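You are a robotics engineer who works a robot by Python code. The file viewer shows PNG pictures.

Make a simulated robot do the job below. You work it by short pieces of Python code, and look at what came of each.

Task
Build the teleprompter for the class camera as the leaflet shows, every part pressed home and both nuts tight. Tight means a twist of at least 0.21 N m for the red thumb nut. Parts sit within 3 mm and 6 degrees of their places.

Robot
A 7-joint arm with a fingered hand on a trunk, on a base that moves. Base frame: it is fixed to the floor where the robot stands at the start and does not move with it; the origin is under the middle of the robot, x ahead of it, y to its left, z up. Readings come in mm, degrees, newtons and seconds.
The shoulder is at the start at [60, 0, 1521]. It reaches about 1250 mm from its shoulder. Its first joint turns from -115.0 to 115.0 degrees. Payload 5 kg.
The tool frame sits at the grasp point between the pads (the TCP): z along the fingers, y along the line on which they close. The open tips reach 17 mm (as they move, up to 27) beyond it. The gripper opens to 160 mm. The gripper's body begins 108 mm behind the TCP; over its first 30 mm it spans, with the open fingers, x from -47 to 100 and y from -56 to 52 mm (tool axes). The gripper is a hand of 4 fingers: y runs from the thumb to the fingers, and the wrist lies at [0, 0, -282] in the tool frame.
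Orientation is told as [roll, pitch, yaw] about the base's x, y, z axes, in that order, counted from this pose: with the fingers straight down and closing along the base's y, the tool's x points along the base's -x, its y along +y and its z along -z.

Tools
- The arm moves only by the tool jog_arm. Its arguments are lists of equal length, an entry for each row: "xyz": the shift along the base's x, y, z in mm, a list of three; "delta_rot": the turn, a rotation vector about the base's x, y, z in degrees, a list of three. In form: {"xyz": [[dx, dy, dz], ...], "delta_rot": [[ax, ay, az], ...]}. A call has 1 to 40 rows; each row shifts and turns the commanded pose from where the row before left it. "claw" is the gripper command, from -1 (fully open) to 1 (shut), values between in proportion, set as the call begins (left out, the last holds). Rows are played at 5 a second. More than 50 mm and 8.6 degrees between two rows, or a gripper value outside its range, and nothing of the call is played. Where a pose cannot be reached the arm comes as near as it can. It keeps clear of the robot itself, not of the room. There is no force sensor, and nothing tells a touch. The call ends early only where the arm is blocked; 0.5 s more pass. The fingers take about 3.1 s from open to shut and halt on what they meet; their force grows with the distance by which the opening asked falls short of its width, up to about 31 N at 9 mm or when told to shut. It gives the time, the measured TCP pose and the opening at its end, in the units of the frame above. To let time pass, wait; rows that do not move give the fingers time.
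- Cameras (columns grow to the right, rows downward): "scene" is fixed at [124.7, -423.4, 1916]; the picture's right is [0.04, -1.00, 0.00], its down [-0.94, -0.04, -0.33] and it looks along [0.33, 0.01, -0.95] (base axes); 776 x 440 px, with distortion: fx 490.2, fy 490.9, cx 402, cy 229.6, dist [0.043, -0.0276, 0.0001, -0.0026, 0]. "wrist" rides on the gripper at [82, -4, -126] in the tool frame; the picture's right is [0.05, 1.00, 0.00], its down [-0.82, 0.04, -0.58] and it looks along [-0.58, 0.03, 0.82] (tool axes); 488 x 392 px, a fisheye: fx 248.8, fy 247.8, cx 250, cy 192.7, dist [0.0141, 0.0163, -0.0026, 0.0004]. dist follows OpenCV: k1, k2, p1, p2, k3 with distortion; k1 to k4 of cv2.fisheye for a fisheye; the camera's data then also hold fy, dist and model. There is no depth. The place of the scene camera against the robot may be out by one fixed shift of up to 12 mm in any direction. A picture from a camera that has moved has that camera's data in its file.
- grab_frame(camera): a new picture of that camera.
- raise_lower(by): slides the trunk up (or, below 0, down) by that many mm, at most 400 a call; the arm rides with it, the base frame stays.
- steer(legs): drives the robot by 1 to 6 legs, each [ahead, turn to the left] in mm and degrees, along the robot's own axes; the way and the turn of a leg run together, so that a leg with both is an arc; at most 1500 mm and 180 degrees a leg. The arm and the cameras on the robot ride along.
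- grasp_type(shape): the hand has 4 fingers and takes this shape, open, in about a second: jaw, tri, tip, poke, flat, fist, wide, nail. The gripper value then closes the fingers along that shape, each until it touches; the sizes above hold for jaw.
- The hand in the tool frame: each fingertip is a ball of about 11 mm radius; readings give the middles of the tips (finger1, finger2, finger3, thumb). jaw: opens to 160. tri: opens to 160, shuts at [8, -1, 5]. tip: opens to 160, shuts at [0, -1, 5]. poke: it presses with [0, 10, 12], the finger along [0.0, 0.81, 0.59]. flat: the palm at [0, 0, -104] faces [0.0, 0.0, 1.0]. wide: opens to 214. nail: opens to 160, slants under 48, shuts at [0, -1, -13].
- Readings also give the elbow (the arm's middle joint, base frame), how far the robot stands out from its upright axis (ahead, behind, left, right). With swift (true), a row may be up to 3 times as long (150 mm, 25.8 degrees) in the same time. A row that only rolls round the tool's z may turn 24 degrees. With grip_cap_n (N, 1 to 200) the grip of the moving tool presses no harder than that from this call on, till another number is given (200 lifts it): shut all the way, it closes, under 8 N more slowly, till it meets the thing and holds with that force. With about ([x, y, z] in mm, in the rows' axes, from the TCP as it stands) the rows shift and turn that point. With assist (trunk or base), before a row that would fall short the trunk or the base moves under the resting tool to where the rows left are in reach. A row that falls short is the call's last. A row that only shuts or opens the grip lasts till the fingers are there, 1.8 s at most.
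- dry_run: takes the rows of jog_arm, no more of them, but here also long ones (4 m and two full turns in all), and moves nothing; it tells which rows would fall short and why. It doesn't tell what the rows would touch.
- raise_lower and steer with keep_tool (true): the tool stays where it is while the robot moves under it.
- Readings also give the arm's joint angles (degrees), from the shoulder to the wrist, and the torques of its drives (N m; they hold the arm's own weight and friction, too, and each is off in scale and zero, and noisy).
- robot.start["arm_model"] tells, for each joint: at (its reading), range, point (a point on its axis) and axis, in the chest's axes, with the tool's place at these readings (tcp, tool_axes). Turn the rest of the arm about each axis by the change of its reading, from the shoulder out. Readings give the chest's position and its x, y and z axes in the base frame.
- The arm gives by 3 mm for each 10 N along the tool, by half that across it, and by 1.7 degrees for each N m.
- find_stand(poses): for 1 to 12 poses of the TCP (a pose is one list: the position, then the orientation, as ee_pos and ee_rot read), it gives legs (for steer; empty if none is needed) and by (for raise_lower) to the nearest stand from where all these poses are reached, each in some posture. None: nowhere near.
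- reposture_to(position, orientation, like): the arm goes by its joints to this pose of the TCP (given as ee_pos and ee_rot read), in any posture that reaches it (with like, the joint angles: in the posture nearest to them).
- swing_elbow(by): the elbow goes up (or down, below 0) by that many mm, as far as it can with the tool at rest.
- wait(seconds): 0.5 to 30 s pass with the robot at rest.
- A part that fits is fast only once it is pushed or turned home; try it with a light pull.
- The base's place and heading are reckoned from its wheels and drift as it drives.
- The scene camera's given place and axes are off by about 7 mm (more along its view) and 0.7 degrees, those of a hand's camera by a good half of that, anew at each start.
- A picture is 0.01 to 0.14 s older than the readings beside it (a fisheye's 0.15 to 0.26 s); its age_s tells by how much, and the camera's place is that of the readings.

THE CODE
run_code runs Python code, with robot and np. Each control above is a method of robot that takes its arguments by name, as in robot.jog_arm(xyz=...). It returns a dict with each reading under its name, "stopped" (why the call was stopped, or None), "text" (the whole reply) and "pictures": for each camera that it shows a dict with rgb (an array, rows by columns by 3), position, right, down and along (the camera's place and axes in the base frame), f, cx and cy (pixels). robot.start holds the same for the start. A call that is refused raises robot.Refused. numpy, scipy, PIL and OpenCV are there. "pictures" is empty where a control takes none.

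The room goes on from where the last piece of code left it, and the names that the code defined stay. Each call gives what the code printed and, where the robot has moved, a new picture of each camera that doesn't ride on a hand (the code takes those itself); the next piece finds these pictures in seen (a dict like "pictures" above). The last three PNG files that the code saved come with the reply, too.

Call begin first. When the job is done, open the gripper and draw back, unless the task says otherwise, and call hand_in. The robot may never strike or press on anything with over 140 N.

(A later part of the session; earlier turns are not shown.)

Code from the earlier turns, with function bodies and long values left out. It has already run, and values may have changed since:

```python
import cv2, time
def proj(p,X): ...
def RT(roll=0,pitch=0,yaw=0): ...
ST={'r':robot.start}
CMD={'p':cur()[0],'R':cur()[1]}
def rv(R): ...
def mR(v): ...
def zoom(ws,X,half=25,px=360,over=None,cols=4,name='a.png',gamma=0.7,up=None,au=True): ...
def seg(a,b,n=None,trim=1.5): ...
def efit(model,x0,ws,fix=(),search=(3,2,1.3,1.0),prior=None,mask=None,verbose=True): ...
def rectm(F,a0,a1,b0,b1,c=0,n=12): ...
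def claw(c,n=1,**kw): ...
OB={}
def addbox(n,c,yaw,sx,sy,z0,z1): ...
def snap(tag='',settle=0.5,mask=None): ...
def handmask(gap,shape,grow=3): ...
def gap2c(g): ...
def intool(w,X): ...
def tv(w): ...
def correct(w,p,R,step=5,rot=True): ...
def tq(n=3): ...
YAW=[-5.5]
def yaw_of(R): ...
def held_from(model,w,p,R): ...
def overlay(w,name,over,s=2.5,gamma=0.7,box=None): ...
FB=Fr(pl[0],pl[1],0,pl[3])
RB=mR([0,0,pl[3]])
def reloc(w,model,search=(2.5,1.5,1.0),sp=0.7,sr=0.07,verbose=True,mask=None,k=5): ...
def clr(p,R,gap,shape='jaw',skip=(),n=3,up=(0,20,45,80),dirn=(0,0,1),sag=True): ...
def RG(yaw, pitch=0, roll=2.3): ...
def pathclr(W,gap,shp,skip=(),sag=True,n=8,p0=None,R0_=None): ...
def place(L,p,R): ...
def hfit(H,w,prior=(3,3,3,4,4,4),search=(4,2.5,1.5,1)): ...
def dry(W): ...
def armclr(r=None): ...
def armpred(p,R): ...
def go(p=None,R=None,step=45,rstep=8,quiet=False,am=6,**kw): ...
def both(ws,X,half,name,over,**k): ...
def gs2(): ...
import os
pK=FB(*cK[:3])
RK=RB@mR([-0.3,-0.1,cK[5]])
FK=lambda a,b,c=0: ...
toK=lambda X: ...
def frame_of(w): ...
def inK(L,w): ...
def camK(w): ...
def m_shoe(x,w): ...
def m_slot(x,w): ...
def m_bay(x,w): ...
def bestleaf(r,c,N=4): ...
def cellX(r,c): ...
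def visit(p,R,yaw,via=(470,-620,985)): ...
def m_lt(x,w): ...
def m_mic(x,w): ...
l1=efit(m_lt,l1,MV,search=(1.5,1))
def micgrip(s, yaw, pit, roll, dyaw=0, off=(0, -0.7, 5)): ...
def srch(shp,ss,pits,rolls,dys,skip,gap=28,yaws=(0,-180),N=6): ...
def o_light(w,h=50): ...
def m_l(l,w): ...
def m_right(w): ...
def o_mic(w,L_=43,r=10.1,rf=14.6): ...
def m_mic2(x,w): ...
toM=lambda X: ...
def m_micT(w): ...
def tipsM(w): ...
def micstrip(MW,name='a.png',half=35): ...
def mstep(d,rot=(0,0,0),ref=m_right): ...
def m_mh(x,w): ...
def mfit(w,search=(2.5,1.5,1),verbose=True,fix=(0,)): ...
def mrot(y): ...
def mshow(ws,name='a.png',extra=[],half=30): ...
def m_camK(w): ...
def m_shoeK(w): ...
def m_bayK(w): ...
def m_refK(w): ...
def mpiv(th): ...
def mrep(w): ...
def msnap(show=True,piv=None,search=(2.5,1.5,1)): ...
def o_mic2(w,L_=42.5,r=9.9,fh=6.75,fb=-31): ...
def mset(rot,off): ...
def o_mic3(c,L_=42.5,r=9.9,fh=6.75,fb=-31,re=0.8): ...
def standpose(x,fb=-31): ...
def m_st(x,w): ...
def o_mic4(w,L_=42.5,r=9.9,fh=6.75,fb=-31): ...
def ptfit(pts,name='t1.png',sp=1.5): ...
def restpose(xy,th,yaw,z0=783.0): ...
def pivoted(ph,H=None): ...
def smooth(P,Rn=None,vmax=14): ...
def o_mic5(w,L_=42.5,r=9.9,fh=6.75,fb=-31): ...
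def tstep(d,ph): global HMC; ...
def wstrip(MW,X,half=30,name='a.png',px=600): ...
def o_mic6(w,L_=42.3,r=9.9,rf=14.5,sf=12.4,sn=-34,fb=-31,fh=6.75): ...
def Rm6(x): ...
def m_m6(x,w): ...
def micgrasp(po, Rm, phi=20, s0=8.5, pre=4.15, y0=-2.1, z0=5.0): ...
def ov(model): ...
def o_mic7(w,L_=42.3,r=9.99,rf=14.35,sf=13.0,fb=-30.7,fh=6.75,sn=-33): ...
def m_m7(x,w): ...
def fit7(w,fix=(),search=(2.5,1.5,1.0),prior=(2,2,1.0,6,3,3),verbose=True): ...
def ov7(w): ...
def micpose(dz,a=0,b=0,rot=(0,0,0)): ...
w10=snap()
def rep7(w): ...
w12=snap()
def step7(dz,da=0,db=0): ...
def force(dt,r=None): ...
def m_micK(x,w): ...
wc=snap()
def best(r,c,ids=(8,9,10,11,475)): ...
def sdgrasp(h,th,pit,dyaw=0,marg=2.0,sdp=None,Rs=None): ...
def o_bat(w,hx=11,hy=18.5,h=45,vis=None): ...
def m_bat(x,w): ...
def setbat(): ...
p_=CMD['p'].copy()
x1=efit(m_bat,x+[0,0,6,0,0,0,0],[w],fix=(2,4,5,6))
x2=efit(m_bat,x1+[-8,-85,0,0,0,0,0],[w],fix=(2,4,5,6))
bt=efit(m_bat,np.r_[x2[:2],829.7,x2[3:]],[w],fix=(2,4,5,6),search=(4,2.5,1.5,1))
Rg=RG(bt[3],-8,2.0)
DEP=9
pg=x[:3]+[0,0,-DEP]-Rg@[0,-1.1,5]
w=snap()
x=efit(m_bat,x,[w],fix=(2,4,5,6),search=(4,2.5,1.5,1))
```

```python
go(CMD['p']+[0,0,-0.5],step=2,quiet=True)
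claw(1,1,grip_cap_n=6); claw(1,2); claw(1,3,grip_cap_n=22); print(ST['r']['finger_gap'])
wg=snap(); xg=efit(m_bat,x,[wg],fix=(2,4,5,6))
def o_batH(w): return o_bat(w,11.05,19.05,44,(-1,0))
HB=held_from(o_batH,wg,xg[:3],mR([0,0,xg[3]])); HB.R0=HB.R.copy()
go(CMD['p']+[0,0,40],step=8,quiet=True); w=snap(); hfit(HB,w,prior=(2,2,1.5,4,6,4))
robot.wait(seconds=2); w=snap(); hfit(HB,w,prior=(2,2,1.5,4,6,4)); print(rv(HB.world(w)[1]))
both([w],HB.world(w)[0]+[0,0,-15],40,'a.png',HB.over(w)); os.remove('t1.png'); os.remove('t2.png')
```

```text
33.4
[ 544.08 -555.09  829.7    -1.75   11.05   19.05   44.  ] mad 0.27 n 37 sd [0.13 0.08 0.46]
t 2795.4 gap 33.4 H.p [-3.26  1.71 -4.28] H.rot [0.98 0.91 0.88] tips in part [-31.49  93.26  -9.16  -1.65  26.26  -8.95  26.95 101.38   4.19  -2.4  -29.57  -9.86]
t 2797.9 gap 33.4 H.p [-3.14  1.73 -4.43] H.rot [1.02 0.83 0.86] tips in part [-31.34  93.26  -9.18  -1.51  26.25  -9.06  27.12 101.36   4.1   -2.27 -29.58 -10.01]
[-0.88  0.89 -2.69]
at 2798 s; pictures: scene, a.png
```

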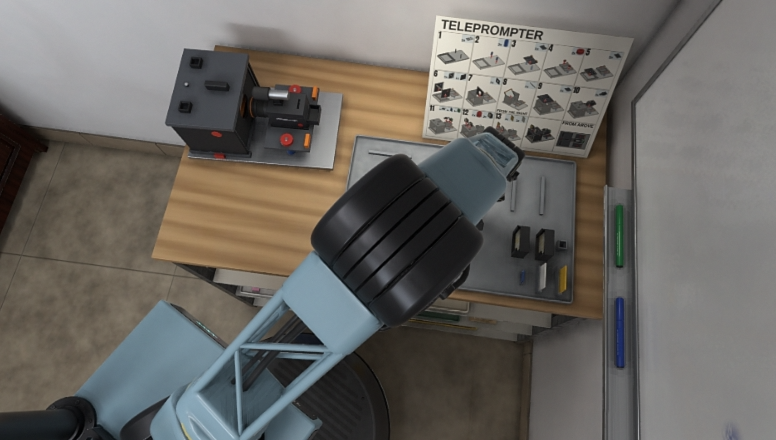

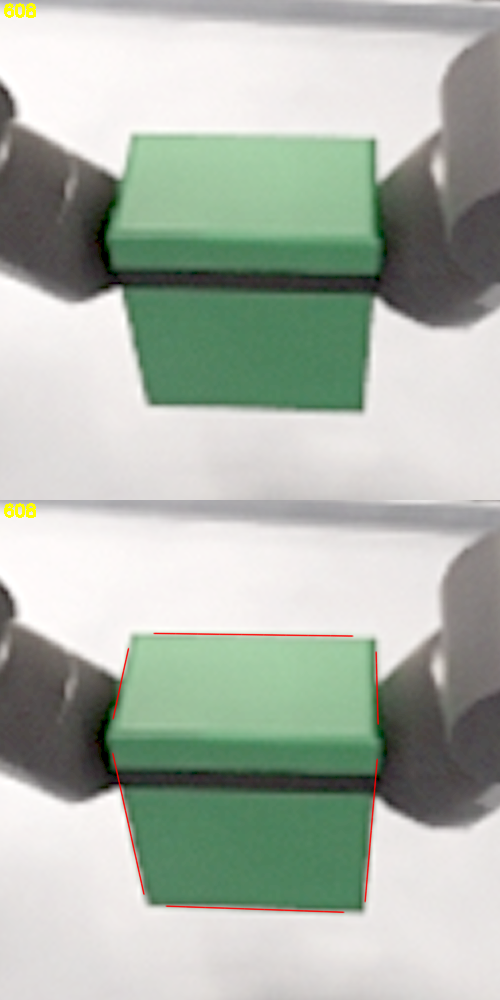

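```python
Rbk=RK@mR([0,0,90])
def batpose(dz,a=0,b=0): return FK(a,-56.55+b,-34.3+dz+44),Rbk
def repB(w):
    p,R=HB.world(w); print('rot',rv(RK.T@R@Rbk.T@RK),'bottom',toK(p+R@[0,0,-44])-[0,-56.55,-34.3],'top',toK(p)-[0,-56.55,0])
pT,RT_=HB.toolpose(*batpose(20,0,-3)); print(pT,yaw_of(RT_))
W=[(np.array([560,-450,930.]),CMD['R']),(np.array([690,-270,930.]),mR([0,0,-20])@RT_),(pT+[0,-25,0],RT_),(pT,RT_)]
print(pathclr(W,34,'tip'),dry(W))
for p,R in W: go(p,R,step=30,rstep=6,quiet=True)
YAW[0]=87; print(armclr(),ST['r']['joint angles'])
def RL(w,model=None,**k): return reloc(w,model or m_refK,search=(5,3,2,1.2,1.0),sp=1.2,**k)
def bmask(w,H,box,grow=4):
    p,R=H.world(w); P=np.array([[a,b,c] for a in box[0] for b in box[1] for c in box[2]])@R.T+p
    m=handmask(w['gap'],w['shape']); hull=cv2.convexHull(np.round(proj(w,P)).astype(np.int32)); m2=np.zeros_like(m); cv2.fillConvexPoly(m2,hull,1)
    return m|cv2.dilate(m2,np.ones((2*grow+1,2*grow+1),np.uint8))
BBOX=((-11,11),(-19,19),(-44,0))
w=snap(); RL(w,mask=bmask(w,HB,BBOX)); hfit(HB,w,prior=(1,1,1,3,6,3)); repB(w)
overlay(w,'a.png',ov(m_refK(w))+ov(m_bayK(w))+HB.over(w),s=2.5)
```

```text
[ 746.21 -194.48  928.93] 86.49702802985448
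[(27.9, 'battery'), (79.8, 'bayB'), (35.6, 'camB'), (14.9, 'camB')] every row is in reach
fingertips at the last pose, as now bent (base frame): [[651.0, -218.0, 924.0], [721.0, -192.0, 923.0], [647.0, -159.0, 936.0], [776.0, -195.0, 922.0]]
(84.7, 'shelf') [3.4, 50.4, 45.0, 91.2, -30.8, 55.7, -162.5]
reloc [-0.13  1.21  0.27  0.    0.01 -0.01] mad 0.15 n 154 true-cmd [ 1.84  3.56 -1.21] [-0.37 -0.08  0.29]
t 2804.9 gap 33.3 H.p [-1.6   1.54 -6.39] H.rot [0.89 0.11 0.89] tips in part [-31.03  92.69 -10.84   0.15  26.51 -10.81  28.89 101.67   1.81  -0.58 -29.32 -11.61]
rot [0.36 0.03 0.24] bottom [ 1.85 -0.83 20.49] top [ 1.88 -1.11 30.19]
at 2805 s; pictures: scene, a.png
```

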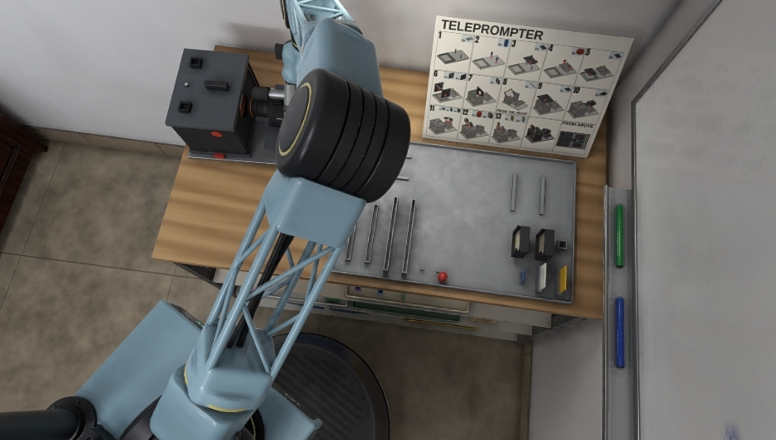

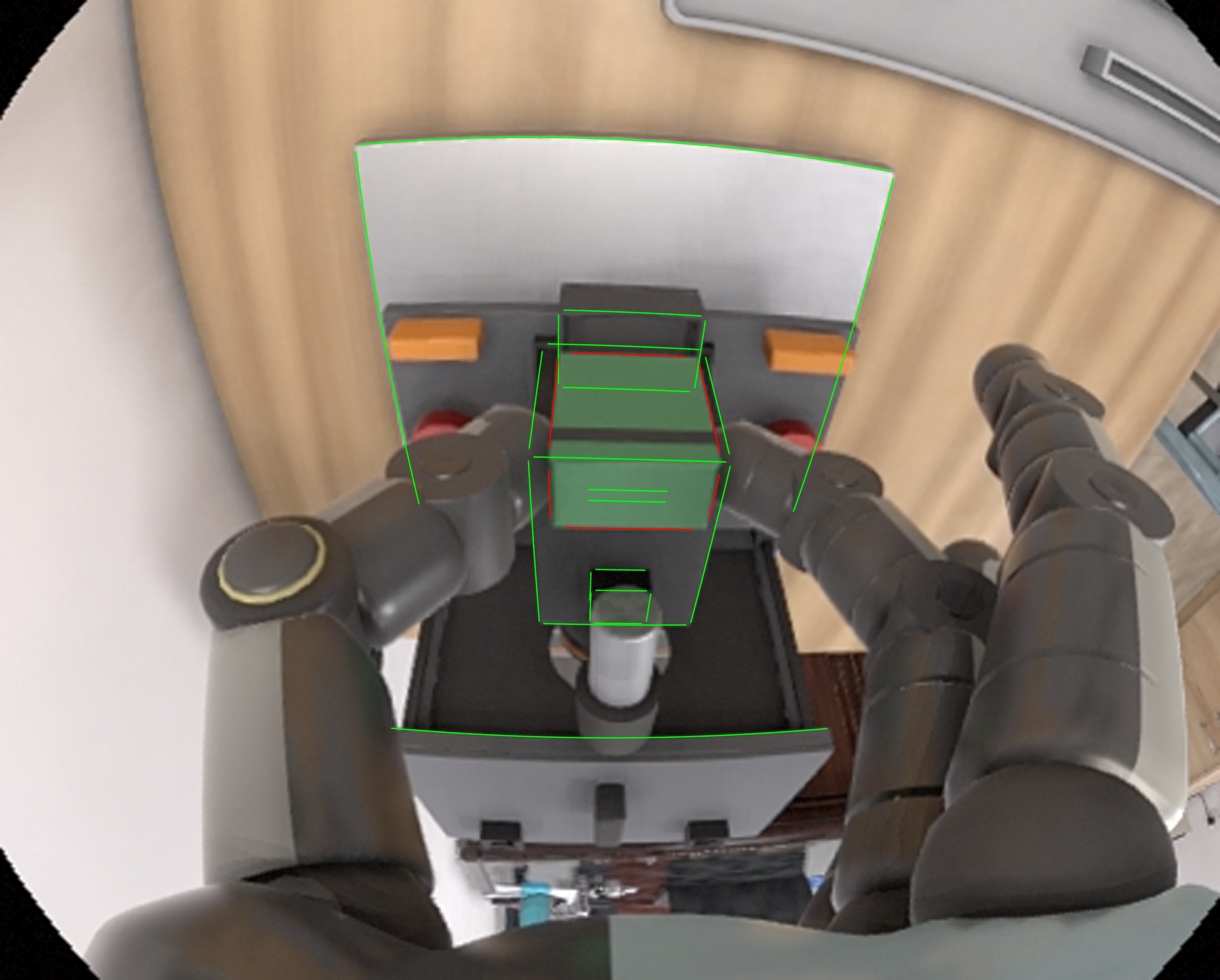

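```python
HB.p=np.array([-2.3,1.6,-5.45])
def m_refK2(w): return m_refK(w)+[m_bayK(w)[0]]
def fitB(w):
    RL(w,m_refK2,mask=bmask(w,HB,BBOX),verbose=False)
    t=tv(w); t['mask']=handmask(w['gap'],w['shape'],0); P0=np.array([-1.,0,-10])
    def pose(x): R=HB.R@mR(x[3:]); return HB.p+HB.R@(P0+x[:3])-R@P0,R
    x=efit(lambda x,w_:HB.curves(*pose(x),w_),np.zeros(6),[t],fix=(0,),search=(2.5,1.5,1),prior=(1,1,1,3,6,3),verbose=False); HB.p,HB.R=pose(x)
    print('in hand',x,end=' '); repB(w)
correct(w,*HB.toolpose(*batpose(9)),step=5); w=snap(); fitB(w)
correct(w,*HB.toolpose(*batpose(3)),step=3); w=snap(); fitB(w)
both([w],FK(0,-60,-28),38,'a.png',ov(m_bayK(w))+HB.over(w)); os.remove('t1.png'); os.remove('t2.png')
```

```text
in hand [ 0.   -0.11  0.11  0.25  0.89  0.53] rot [-0.55  0.28  0.79] bottom [-0.27 -1.12  9.11] top [-0.06 -0.7  18.81]
in hand [0.   0.04 0.13 0.08 0.11 0.08] rot [-0.19  0.42 -0.15] bottom [ 0.12 -0.53  3.73] top [ 0.44 -0.39 13.43]
at 2808 s; pictures: scene, a.png
```

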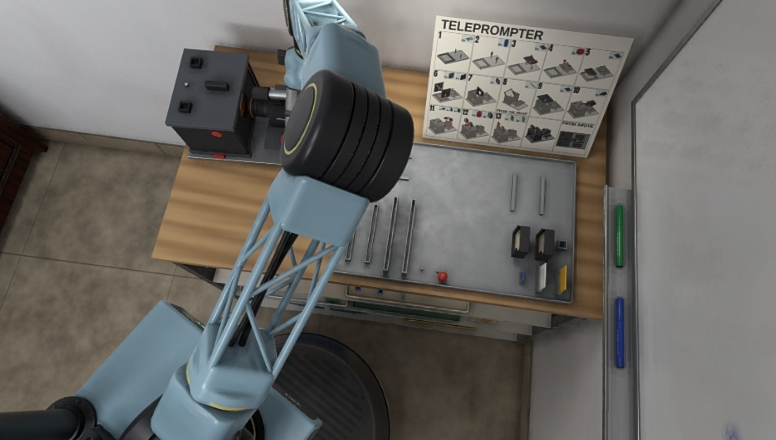

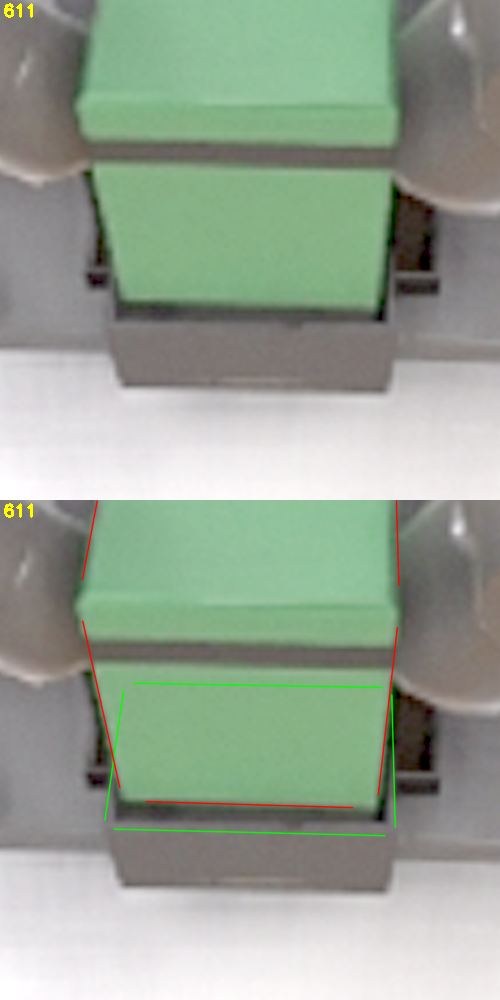

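```python
t0=tq(3)
def stepB(dz,da=0,db=0):
    go(CMD['p']+RK@[da,db,dz],step=1.5,quiet=True); t=tq(2); w=snap(settle=0); RL(w,m_refK2,mask=bmask(w,HB,BBOX),verbose=False); repB(w); print('   true-cmd',w['tp']-w['cmd_p'],'F',force(t-t0)); return w
ws=[stepB(-2.5,-0.1,0.4),stepB(-2.5),stepB(-2.5)]
both(ws,FK(0,-60,-28),38,'a.png',ov(m_bayK(w))+HB.over(ws[-1])); os.remove('t1.png'); os.remove('t2.png')
```

```text
rot [-0.14  0.48 -0.13] bottom [-0.27 -0.17  0.66] top [ 0.1  -0.06 10.36]
   true-cmd [ 1.73  2.26 -1.17] F [-1.24  0.25  0.49]
rot [-0.23  0.45 -0.18] bottom [ 0.02  0.05 -1.56] top [0.37 0.23 8.14]
   true-cmd [ 2.02  2.53 -0.88] F [-1.09  0.16  1.41]
rot [-0.26  0.47 -0.15] bottom [ 0.12  0.06 -2.65] top [0.48 0.26 7.05]
   true-cmd [2.13 2.55 0.52] F [ 0.24  0.58 -1.47]
at 2814 s; pictures: scene, a.png
```

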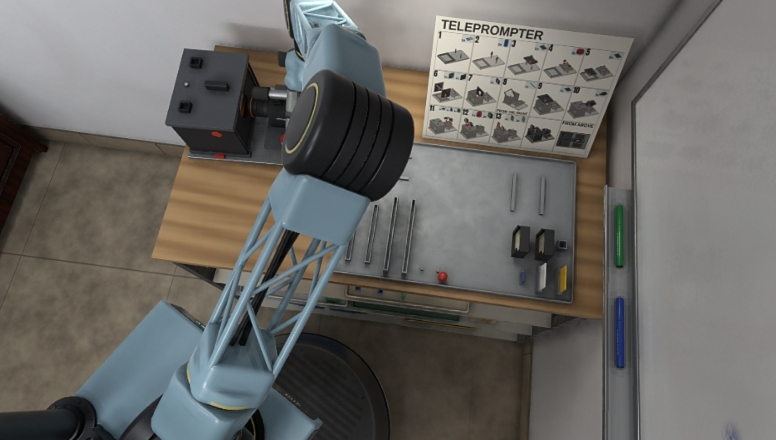

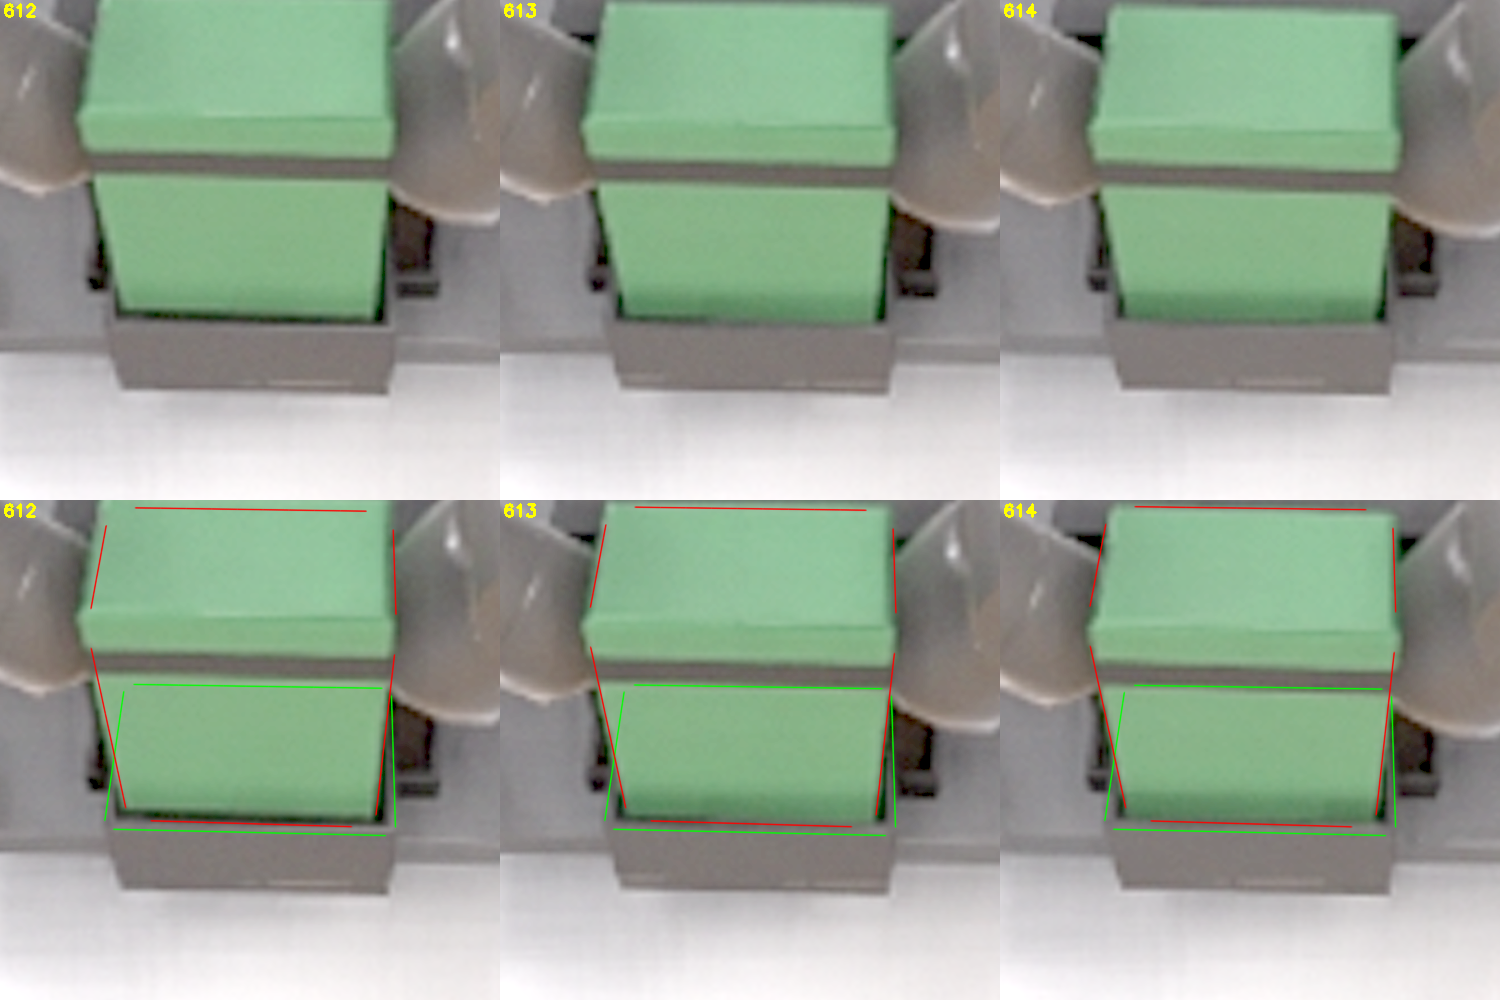

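```python
ws=[stepB(-2),stepB(-2)]
both(ws,FK(0,-60,-28),38,'a.png',ov(m_bayK(w))+HB.over(ws[-1])); os.remove('t1.png'); os.remove('t2.png')
```

```text
rot [-0.23  0.44 -0.2 ] bottom [ 0.14  0.04 -4.24] top [0.47 0.22 5.46]
   true-cmd [2.13 2.52 0.93] F [-1.23  1.15 -2.63]
rot [-0.21  0.42 -0.15] bottom [-0.03  0.41 -7.12] top [0.3  0.58 2.58]
   true-cmd [1.98 2.89 0.05] F [-3.08  0.9   0.17]
at 2818 s; pictures: scene, a.png
```

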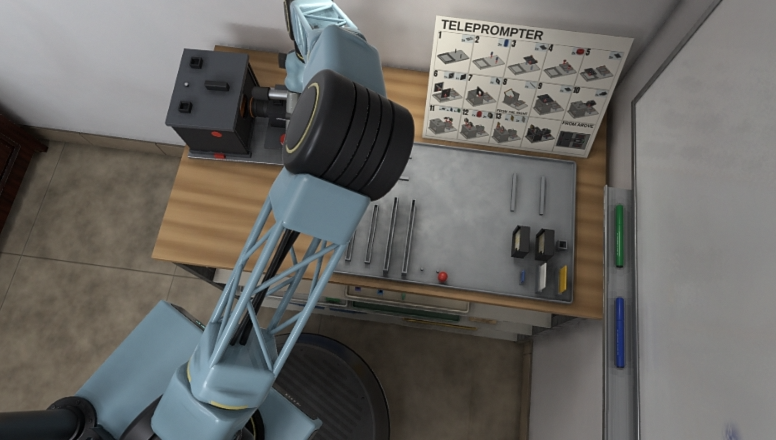

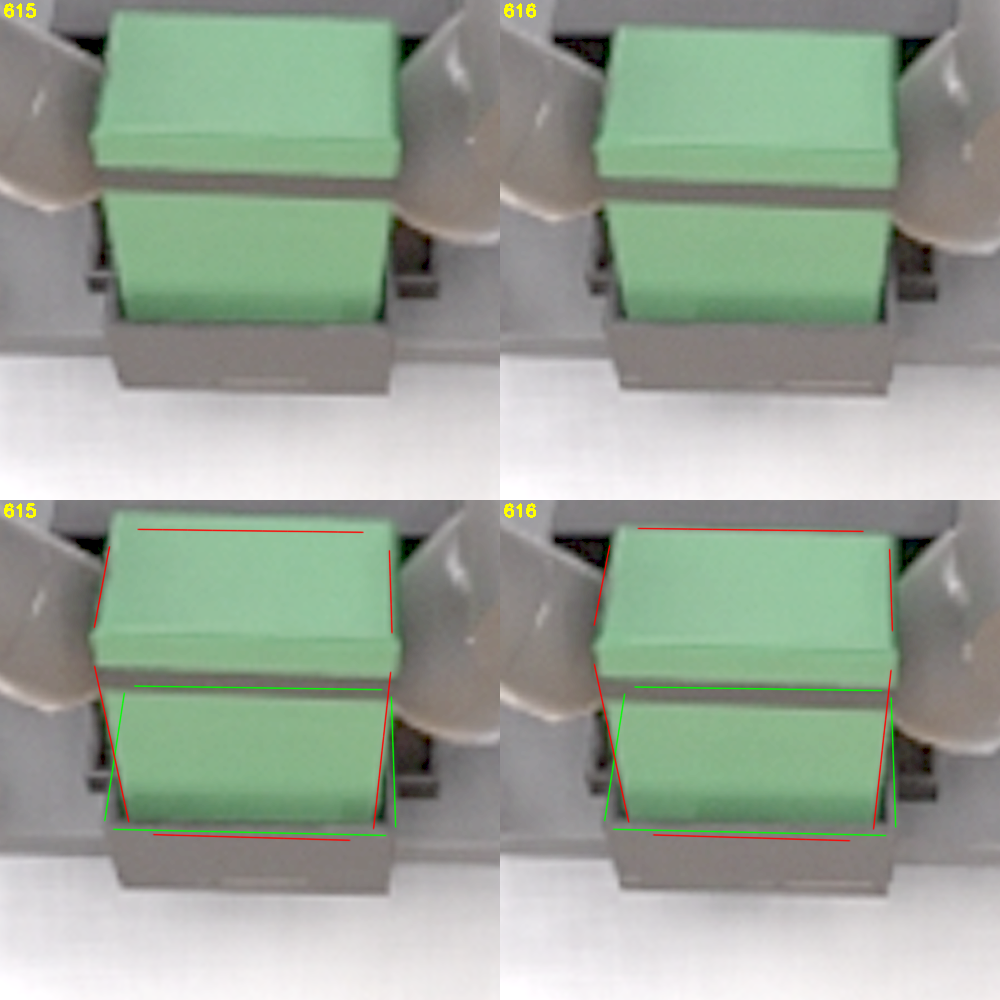

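```python
claw(1,2,grip_cap_n=200)
ws=[]
for i in range(9):
    w=stepB(-2.5 if i<3 else -2); ws.append(w)
    if (w['tp']-w['cmd_p'])[2]>5.5: break
both(ws[-3:],FK(0,-60,-28),38,'a.png',ov(m_bayK(w))+HB.over(ws[-1])); os.remove('t1.png'); os.remove('t2.png')
```

```text
rot [-0.31  0.32 -0.27] bottom [-0.12  0.31 -7.86] top [0.12 0.54 1.84]
   true-cmd [1.8  2.86 1.81] F [-2.97  1.08 -3.39]
rot [-0.18  0.27 -0.25] bottom [-0.13  0.08 -9.4 ] top [0.08 0.22 0.3 ]
   true-cmd [1.75 2.56 2.77] F [-8.48  1.33 -2.98]
rot [-0.17  0.39 -0.24] bottom [  0.17   0.04 -11.06] top [ 0.46  0.18 -1.36]
   true-cmd [2.11 2.5  3.61] F [-3.04  0.92 -7.3 ]
rot [-0.23  0.34 -0.23] bottom [  0.03   0.2  -13.45] top [ 0.3   0.37 -3.75]
   true-cmd [1.97 2.7  3.22] F [ 0.19  1.14 -6.95]
rot [-0.28  0.13 -0.19] bottom [  0.11   0.22 -14.49] top [ 0.2   0.44 -4.79]
   true-cmd [1.9  2.77 4.19] F [-2.46  1.3  -8.13]
rot [-0.28  0.09 -0.19] bottom [  0.14   0.18 -14.78] top [ 0.21  0.39 -5.09]
   true-cmd [1.9  2.73 5.9 ] F [ -0.27   1.11 -13.84]
at 2828 s; pictures: scene, a.png
```

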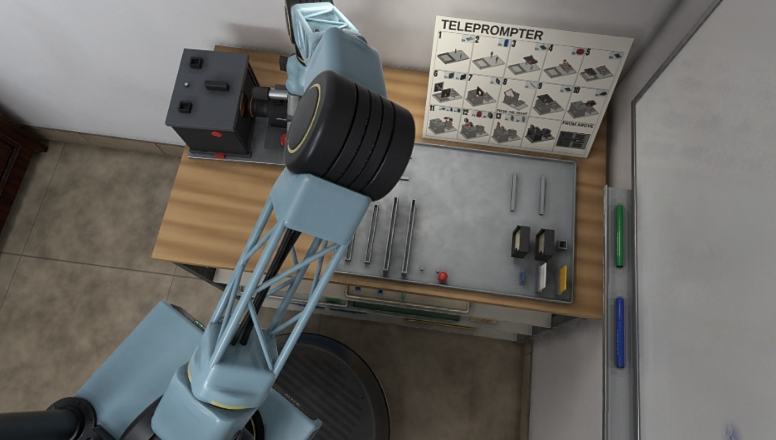

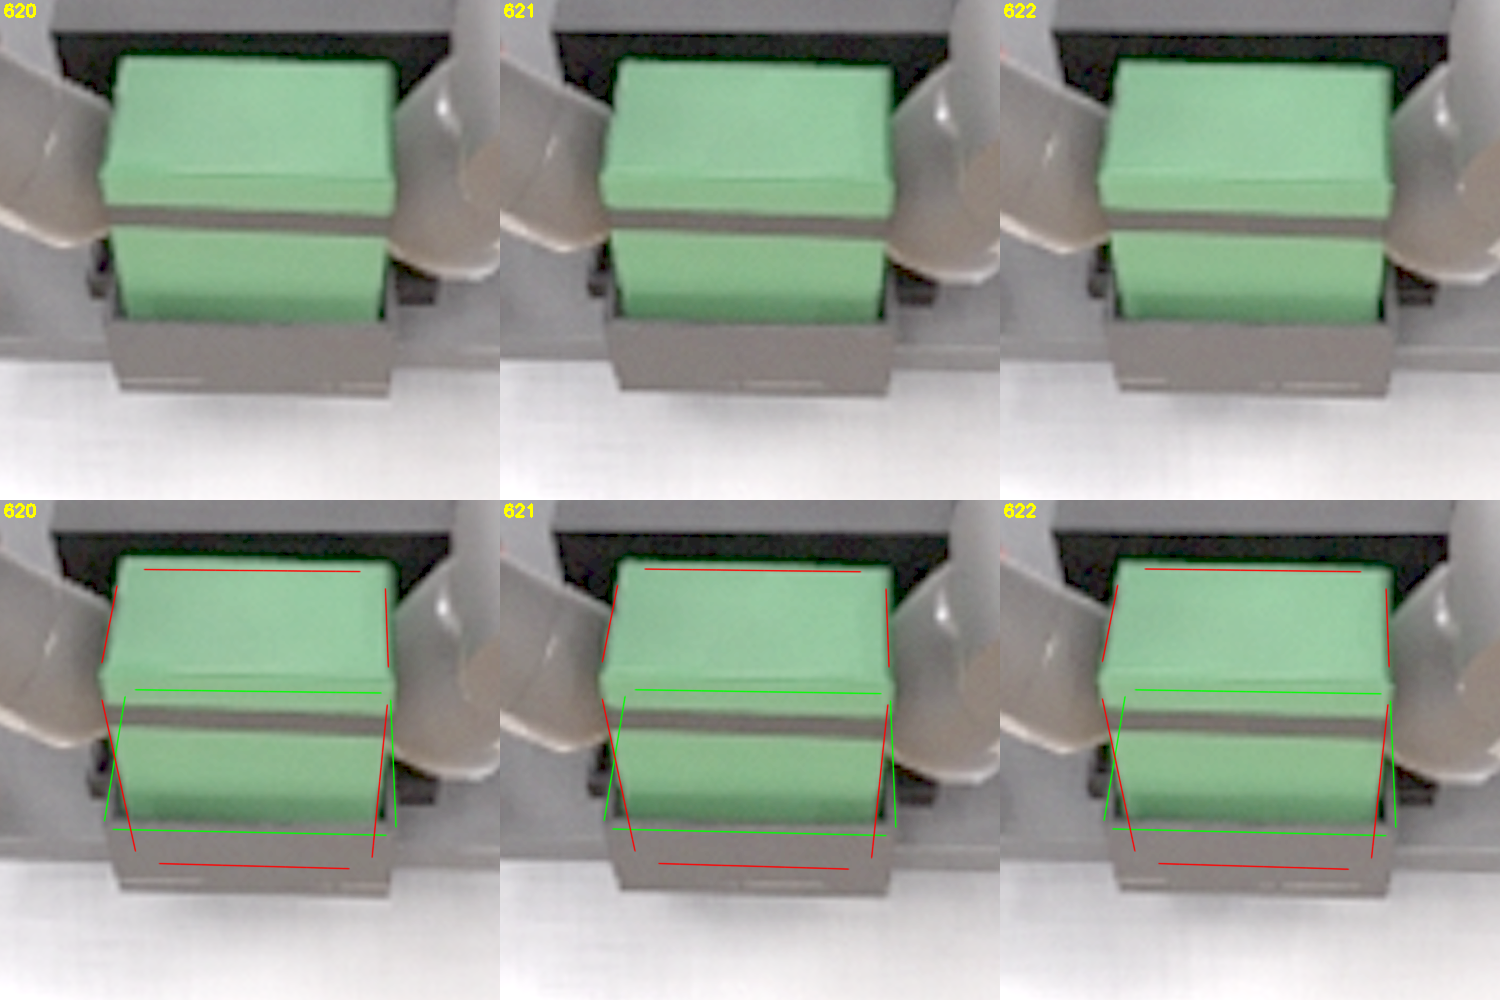

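```python
ws=[stepB(-1.5),stepB(-1.5),stepB(-1.5)]
print('pull')
lag=(ws[-1]['tp']-ws[-1]['cmd_p'])[2]
ws+= [stepB(lag),stepB(1.5),stepB(1.5),stepB(1.0)]
both([ws[2],ws[3],ws[-1]],FK(0,-60,-28),38,'a.png',ov(m_bayK(w))+HB.over(ws[-1])); os.remove('t1.png'); os.remove('t2.png')
```

```text
rot [-0.28  0.05 -0.11] bottom [  0.53   0.34 -15.45] top [ 0.57  0.56 -5.75]
   true-cmd [2.28 2.88 6.73] F [ -4.71   2.35 -14.67]
rot [-0.29  0.04 -0.12] bottom [  0.51   0.33 -15.53] top [ 0.54  0.55 -5.83]
   true-cmd [2.25 2.87 8.15] F [ -5.49   2.65 -16.05]
rot [-0.23 -0.01 -0.14] bottom [  0.73   0.24 -16.15] top [ 0.73  0.42 -6.45]
   true-cmd [2.43 2.74 9.03] F [ -5.73   2.09 -19.34]
pull
rot [-0.23  0.12 -0.17] bottom [  0.2    0.32 -15.24] top [ 0.29  0.5  -5.54]
   true-cmd [2.   2.81 0.9 ] F [-5.54  1.88 -1.91]
rot [-0.21  0.14 -0.18] bottom [  0.11   0.31 -15.  ] top [ 0.22  0.47 -5.3 ]
   true-cmd [ 1.92  2.78 -0.36] F [-4.99  1.55  0.18]
rot [-0.22  0.23 -0.26] bottom [  0.14   0.4  -14.71] top [ 0.31  0.57 -5.01]
   true-cmd [ 2.01  2.86 -1.56] F [-0.83 -0.09  5.24]
rot [-0.22  0.11 -0.24] bottom [  0.01   0.39 -14.59] top [ 0.1   0.55 -4.89]
   true-cmd [ 1.81  2.86 -2.45] F [-4.16  0.34  5.55]
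at 2839 s; pictures: scene, a.png
```

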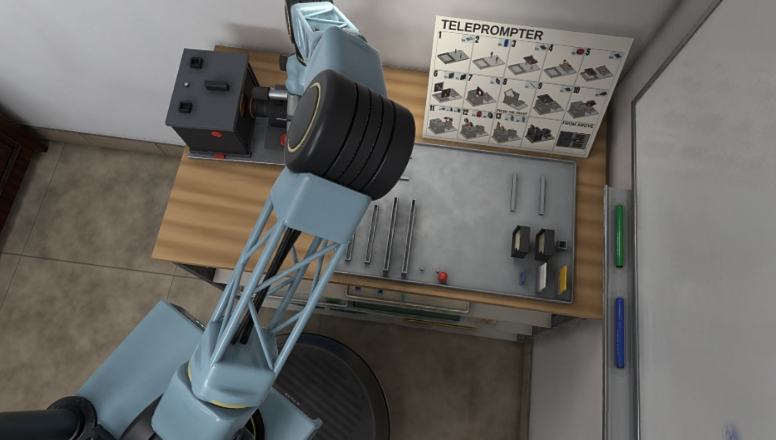

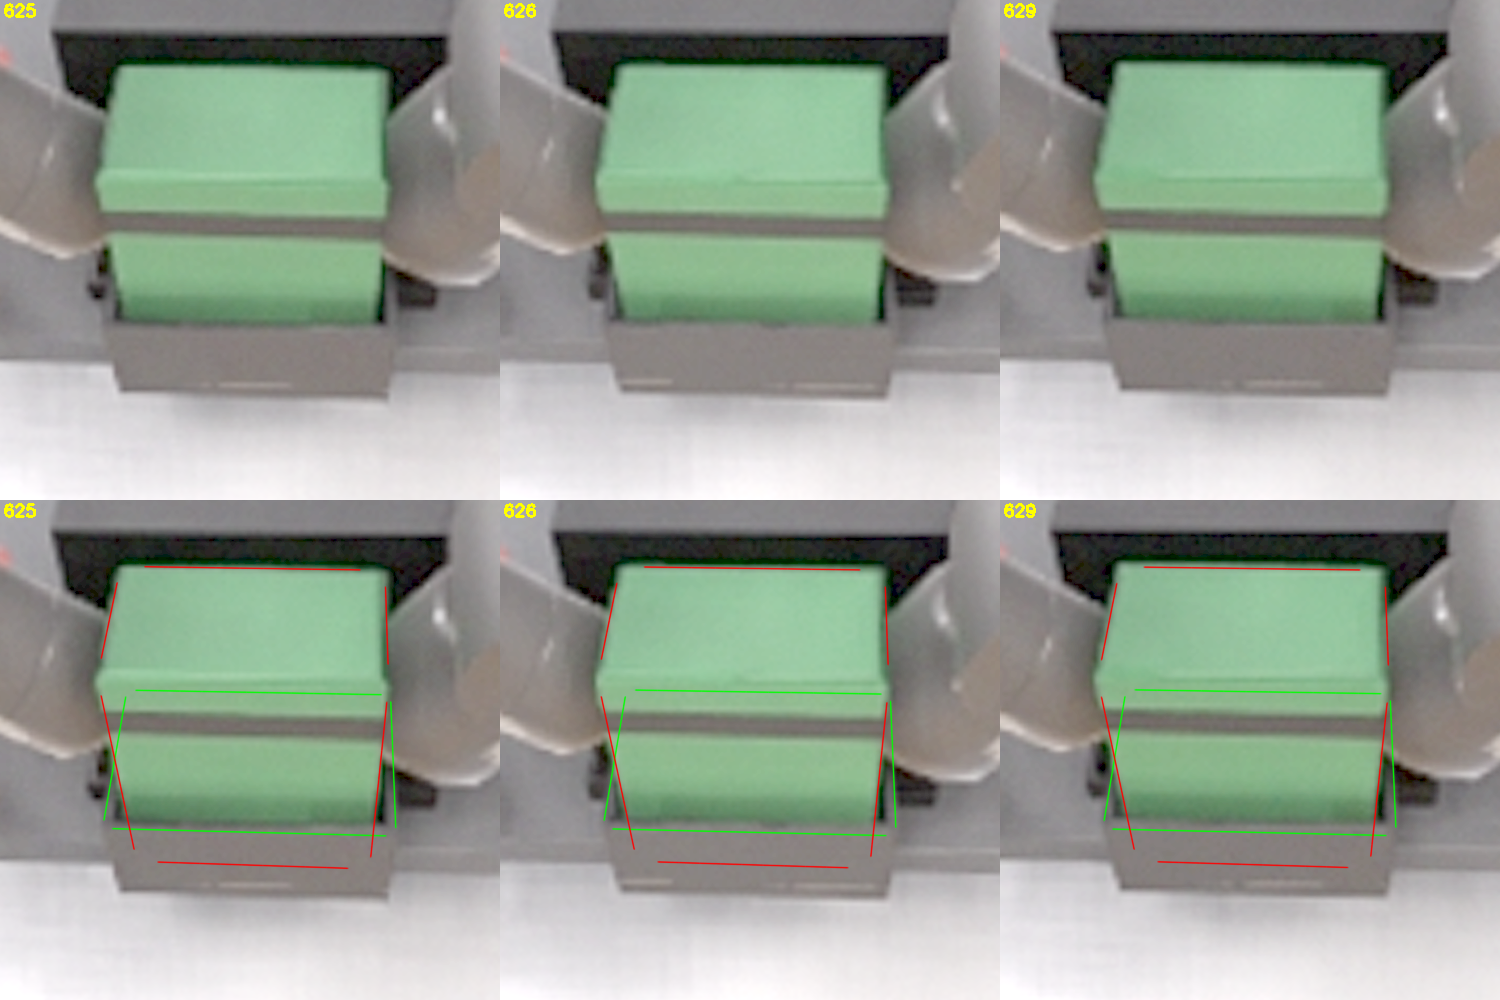

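```python
go(CMD['p']+[0,0,-2.5],step=1.5,quiet=True); claw(gap2c(52),3); wa=snap(); RL(wa,m_refK2)
go(CMD['p']+[0,-3,40],step=8,quiet=True); wb=snap(); RL(wb,m_refK2)
def m_batK(x,w):
    R=RK@mR(x[3:6])@mR([0,0,90]); p=FK(x[0],-56.55+x[1],x[2]); L=o_bat({'position':R.T@(w['position']-p)},11.05,19.05,44,(-1,0))
    L=[L[0],seg([-11.05,-17,0],[-11.05,17,0],10),L[2],L[3],seg([-11.05,19.05,-2],[-11.05,19.05,-25],8),seg([-11.05,-19.05,-2],[-11.05,-19.05,-25],8)]
    return place(L,p,R)
xb=efit(m_batK,[0,0,-4,0,0,0],[wa,wb],fix=(3,))
def m_bayb(x,w): return place([seg([-20,-70.7,x[0]],[20,-70.7,x[0]],14)],pK,RK)
for w in (wa,wb,ws[0]): efit(m_bayb,[-52],[w],search=(4,2.5,1.5))
both([wa,wb],FK(0,-60,-28),38,'a.png',ov(m_bayK(w))+[(c,(255,0,0)) for c in ov(m_batK(xb,wb))]); os.remove('t1.png'); os.remove('t2.png')
zoom([wc,w10,w12],FK(0,-57,-40),half=35,px=500,name='b.png',gamma=0.5,over=ov(m_bayK(w))+ov(place(rectm(lambda a,b,c=0:np.array([a,b,-48.3]),-19.5,19.5,-68.1,-45,n=12),pK,RK)))
```

```text
reloc [ 0.65  1.04  0.99 -0.01  0.   -0.  ] mad 0.19 n 205 true-cmd [ 1.98  3.66 -0.02] [-0.16  0.2   0.3 ]
reloc [-0.52  1.6   0.88 -0.01  0.   -0.  ] mad 0.13 n 206 true-cmd [ 1.26  3.78 -0.52] [-0.17  0.16  0.23]
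[ 0.03  0.18 -3.77  0.    0.82  0.87] mad 0.24 n 85 sd [0.09 0.23 0.27 0.46 0.58]
[-52.85] mad 0.11 n 14 sd [0.13]
[-52.7] mad 0.14 n 14 sd [0.19]
[-52.79] mad 0.12 n 14 sd [0.12]
at 2844 s; pictures: scene, a.png, b.png
```

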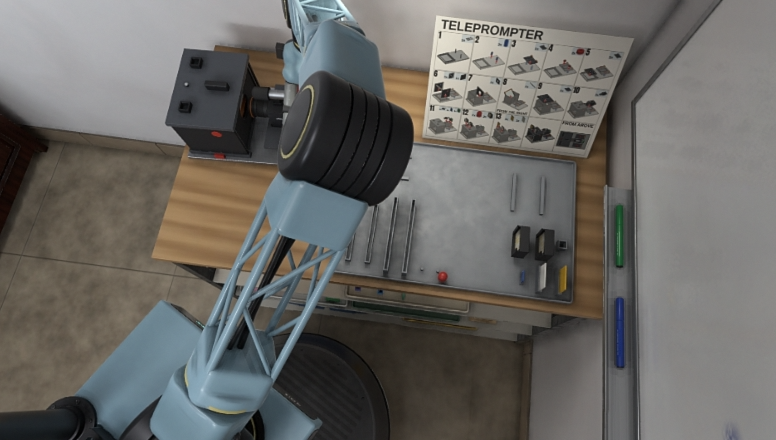

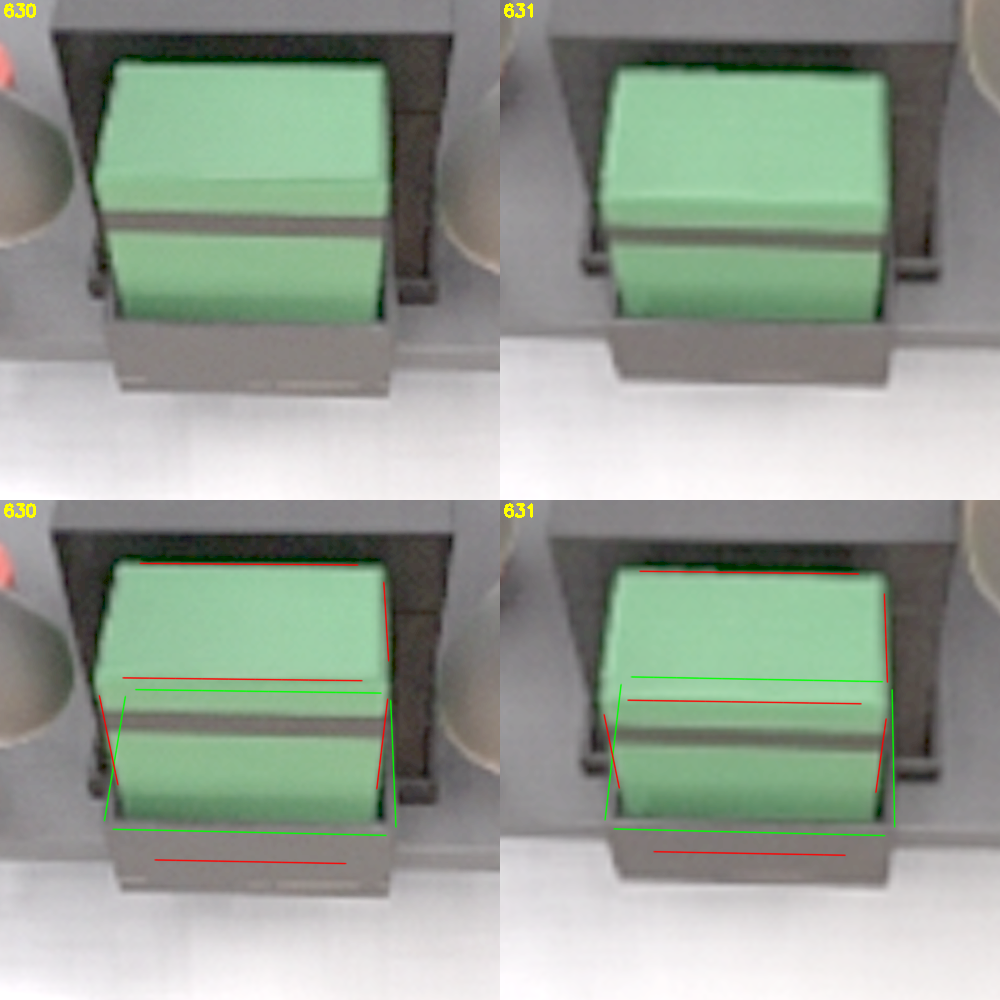

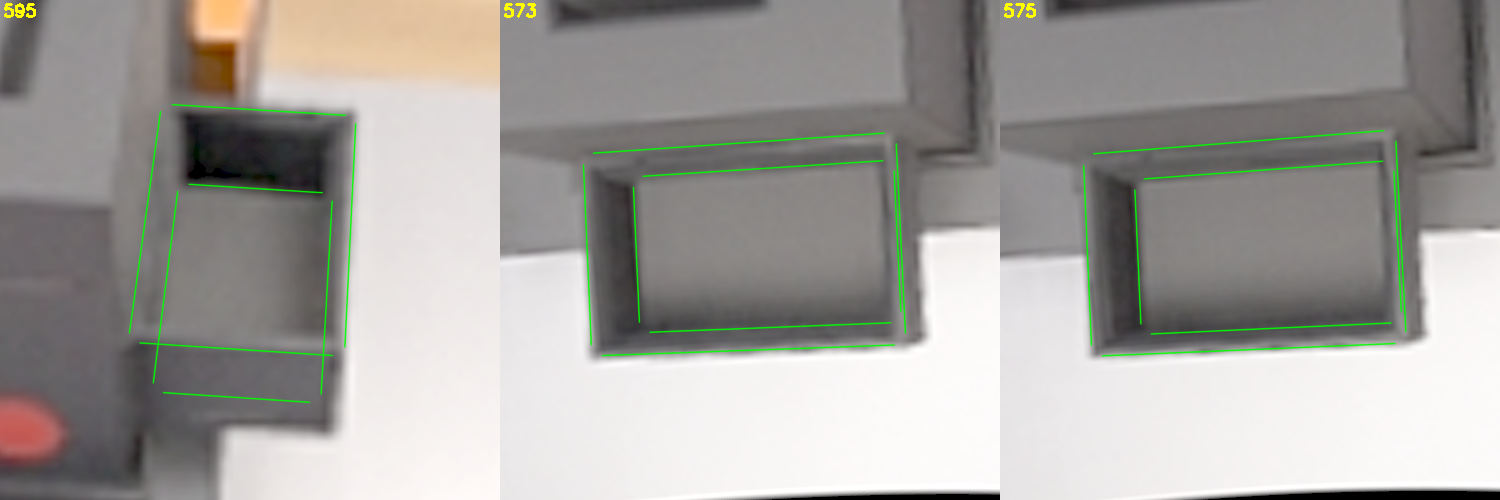

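```python
OB.pop('battery'); OB['batB']=(FK(0,-56.55,-26),RK.copy(),np.array([19.,11,22.2]))
for pit in (0,-10,-20,-25):
  for dep in (9,12):
    R=RG(l1[3],pit,3.2); p=l1[:3]+[0,0,-dep]-R@[0,-1.1,5]
    print('pick',pit,dep,clr(p,R,30,'tip',skip=('light1',),n=4))
for pit in (0,-10,-15,-20,-25,-30):
    R=RB@RG(0,pit,3.2); p=FB(57.65,133); p=np.r_[p[:2],938.8+68+9.5+6-10]-R@[0,-1.1,5]
    print('far',pit,p,armpred(p,R),clr(p,R,30,'tip',n=2))
```

```text
pick 0 9 [(-3.2, 'light2'), (11.9, 'light2r1'), (13.2, 'light2r2'), (14.7, 'light1r1')]
pick 0 12 [(-4.5, 'light2'), (11.6, 'light2r1'), (12.9, 'light2r2'), (14.7, 'light1r1')]
pick -10 9 [(-3.3, 'light2'), (11.5, 'light2r2'), (13.2, 'light2r1'), (14.7, 'light1r2')]
pick -10 12 [(-4.5, 'light2'), (10.7, 'light2r2'), (13.2, 'light2r1'), (14.7, 'light1r2')]
pick -20 9 [(-3.7, 'light2'), (9.1, 'light2r2'), (13.6, 'light2r1'), (14.2, 'light1r2')]
pick -20 12 [(-5.3, 'light2'), (8.0, 'light2r2'), (13.6, 'light2r1'), (14.2, 'light1r2')]
pick -25 9 [(-3.9, 'light2'), (7.8, 'light2r2'), (13.5, 'light2r1'), (13.8, 'light1r2')]
pick -25 12 [(-5.8, 'light2'), (6.3, 'light2r2'), (13.5, 'light2r1'), (13.8, 'light1r2')]
far 0 [ 817.86   69.36 1017.35] (10.4, 'shelf') [(52.5, 'sockF'), (61.0, 'lidB')]
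far -10 [ 816.99   69.41 1017.28] (34.4, 'shelf') [(52.6, 'sockF'), (61.0, 'lidB')]
far -15 [ 816.56   69.44 1017.18] (50.7, 'shelf') [(52.6, 'sockF'), (61.0, 'lidB')]
far -20 [ 816.14   69.46 1017.05] (69.5, 'shelf') [(52.6, 'sockF'), (61.1, 'lidB')]
far -25 [ 815.73   69.49 1016.88] (89.9, 'shelf') [(52.6, 'sockF'), (61.1, 'lidB')]
far -30 [ 815.34   69.51 1016.68] (111.8, 'shelf') [(52.6, 'sockF'), (61.1, 'lidB')]
at 2844 s; pictures: none, as the robot has not moved
```

```python
go(CMD['p']+[0,-40,25],step=15,quiet=True)
go([600,-350,960],RT(0,0,30),quiet=True); claw(gap2c(120),2)
Ra=RG(-6,-30,0); pa=np.array([450,-660,900.]); print(clr(pa,Ra,120,'tip',n=3))
go([470,-620,950],Ra,quiet=True); YAW[0]=-6; go(pa,step=20,quiet=True); l_a=snap()
Rb=RG(-96,-25,0); pb=np.array([447,-680,905.]); print(clr(pb,Rb,120,'tip',n=3),pathclr([(np.array([455,-650,935.]),Rb),(pb,Rb)],120,'tip'))
go([455,-650,935],Rb,quiet=True); go(pb,step=15,quiet=True); YAW[0]=-96; l_b=snap()
for w in (l_a,l_b): efit(m_l,l1,[w],fix=(2,),search=(4,2.5,1.5,1))
both([l_a,l_b],l1[:3]+[0,0,-32],55,'a.png',ov(m_l(l1,l_a)),up=[0,0,1]); os.remove('t1.png'); os.remove('t2.png')
```

```text
[(31.5, 'light2'), (40.3, 'light2r1'), (42.7, 'light2r2')]
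[(49.6, 'light1'), (53.0, 'light1r1'), (55.9, 'light1r2')] [(35.3, 'light2'), (49.6, 'light1')]
Traceback (most recent call last):
  File "code389", line 7, in <module>
    for w in (l_a,l_b): efit(m_l,l1,[w],fix=(2,),search=(4,2.5,1.5,1))
                        ~~~~^^^^^^^^^^^^^^^^^^^^^^^^^^^^^^^^^^^^^^^^^^
  File "code43", line 42, in efit
    o=least_squares(f,x[fr],loss='cauchy',f_scale=max(0.3,s/4),diff_step=None,x_scale=1.0); x[fr]=o.x
  File "code43", line 39, in f
    r=[((proj(w,cat(model(xx,w))[0])-e[0])*e[1]).sum(1)*e[2] for w,e in zip(ws,E)]
         ~~~~~~~~~~~~~~~~~~~~~~~~~~~^~~~~
ValueError: operands could not be broadcast together with shapes (80,2) (68,2)
at 2862 s; pictures: scene
```

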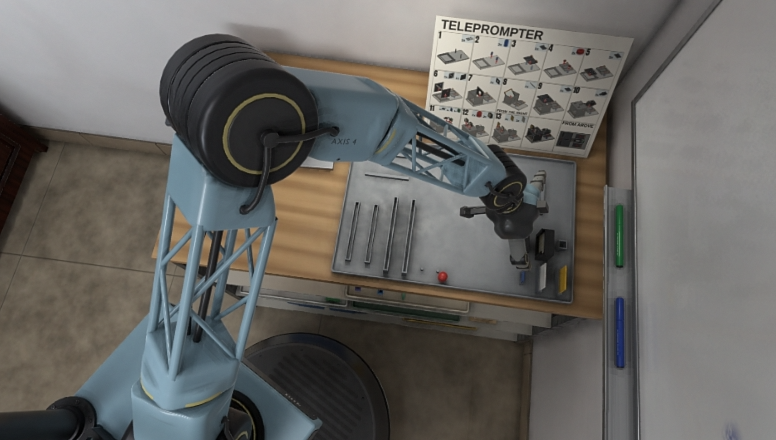

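```python
both([l_a,l_b],l1[:3]+[0,0,-32],55,'a.png',ov(m_l(l1,l_a)),up=[0,0,1]); os.remove('t1.png'); os.remove('t2.png')
zoom([l_a,l_b],l1[:3]+[0,0,-35],half=48,px=800,name='b.png',up=[0,0,1],gamma=0.4)
```

```text
at 2862 s; pictures: a.png, b.png
```

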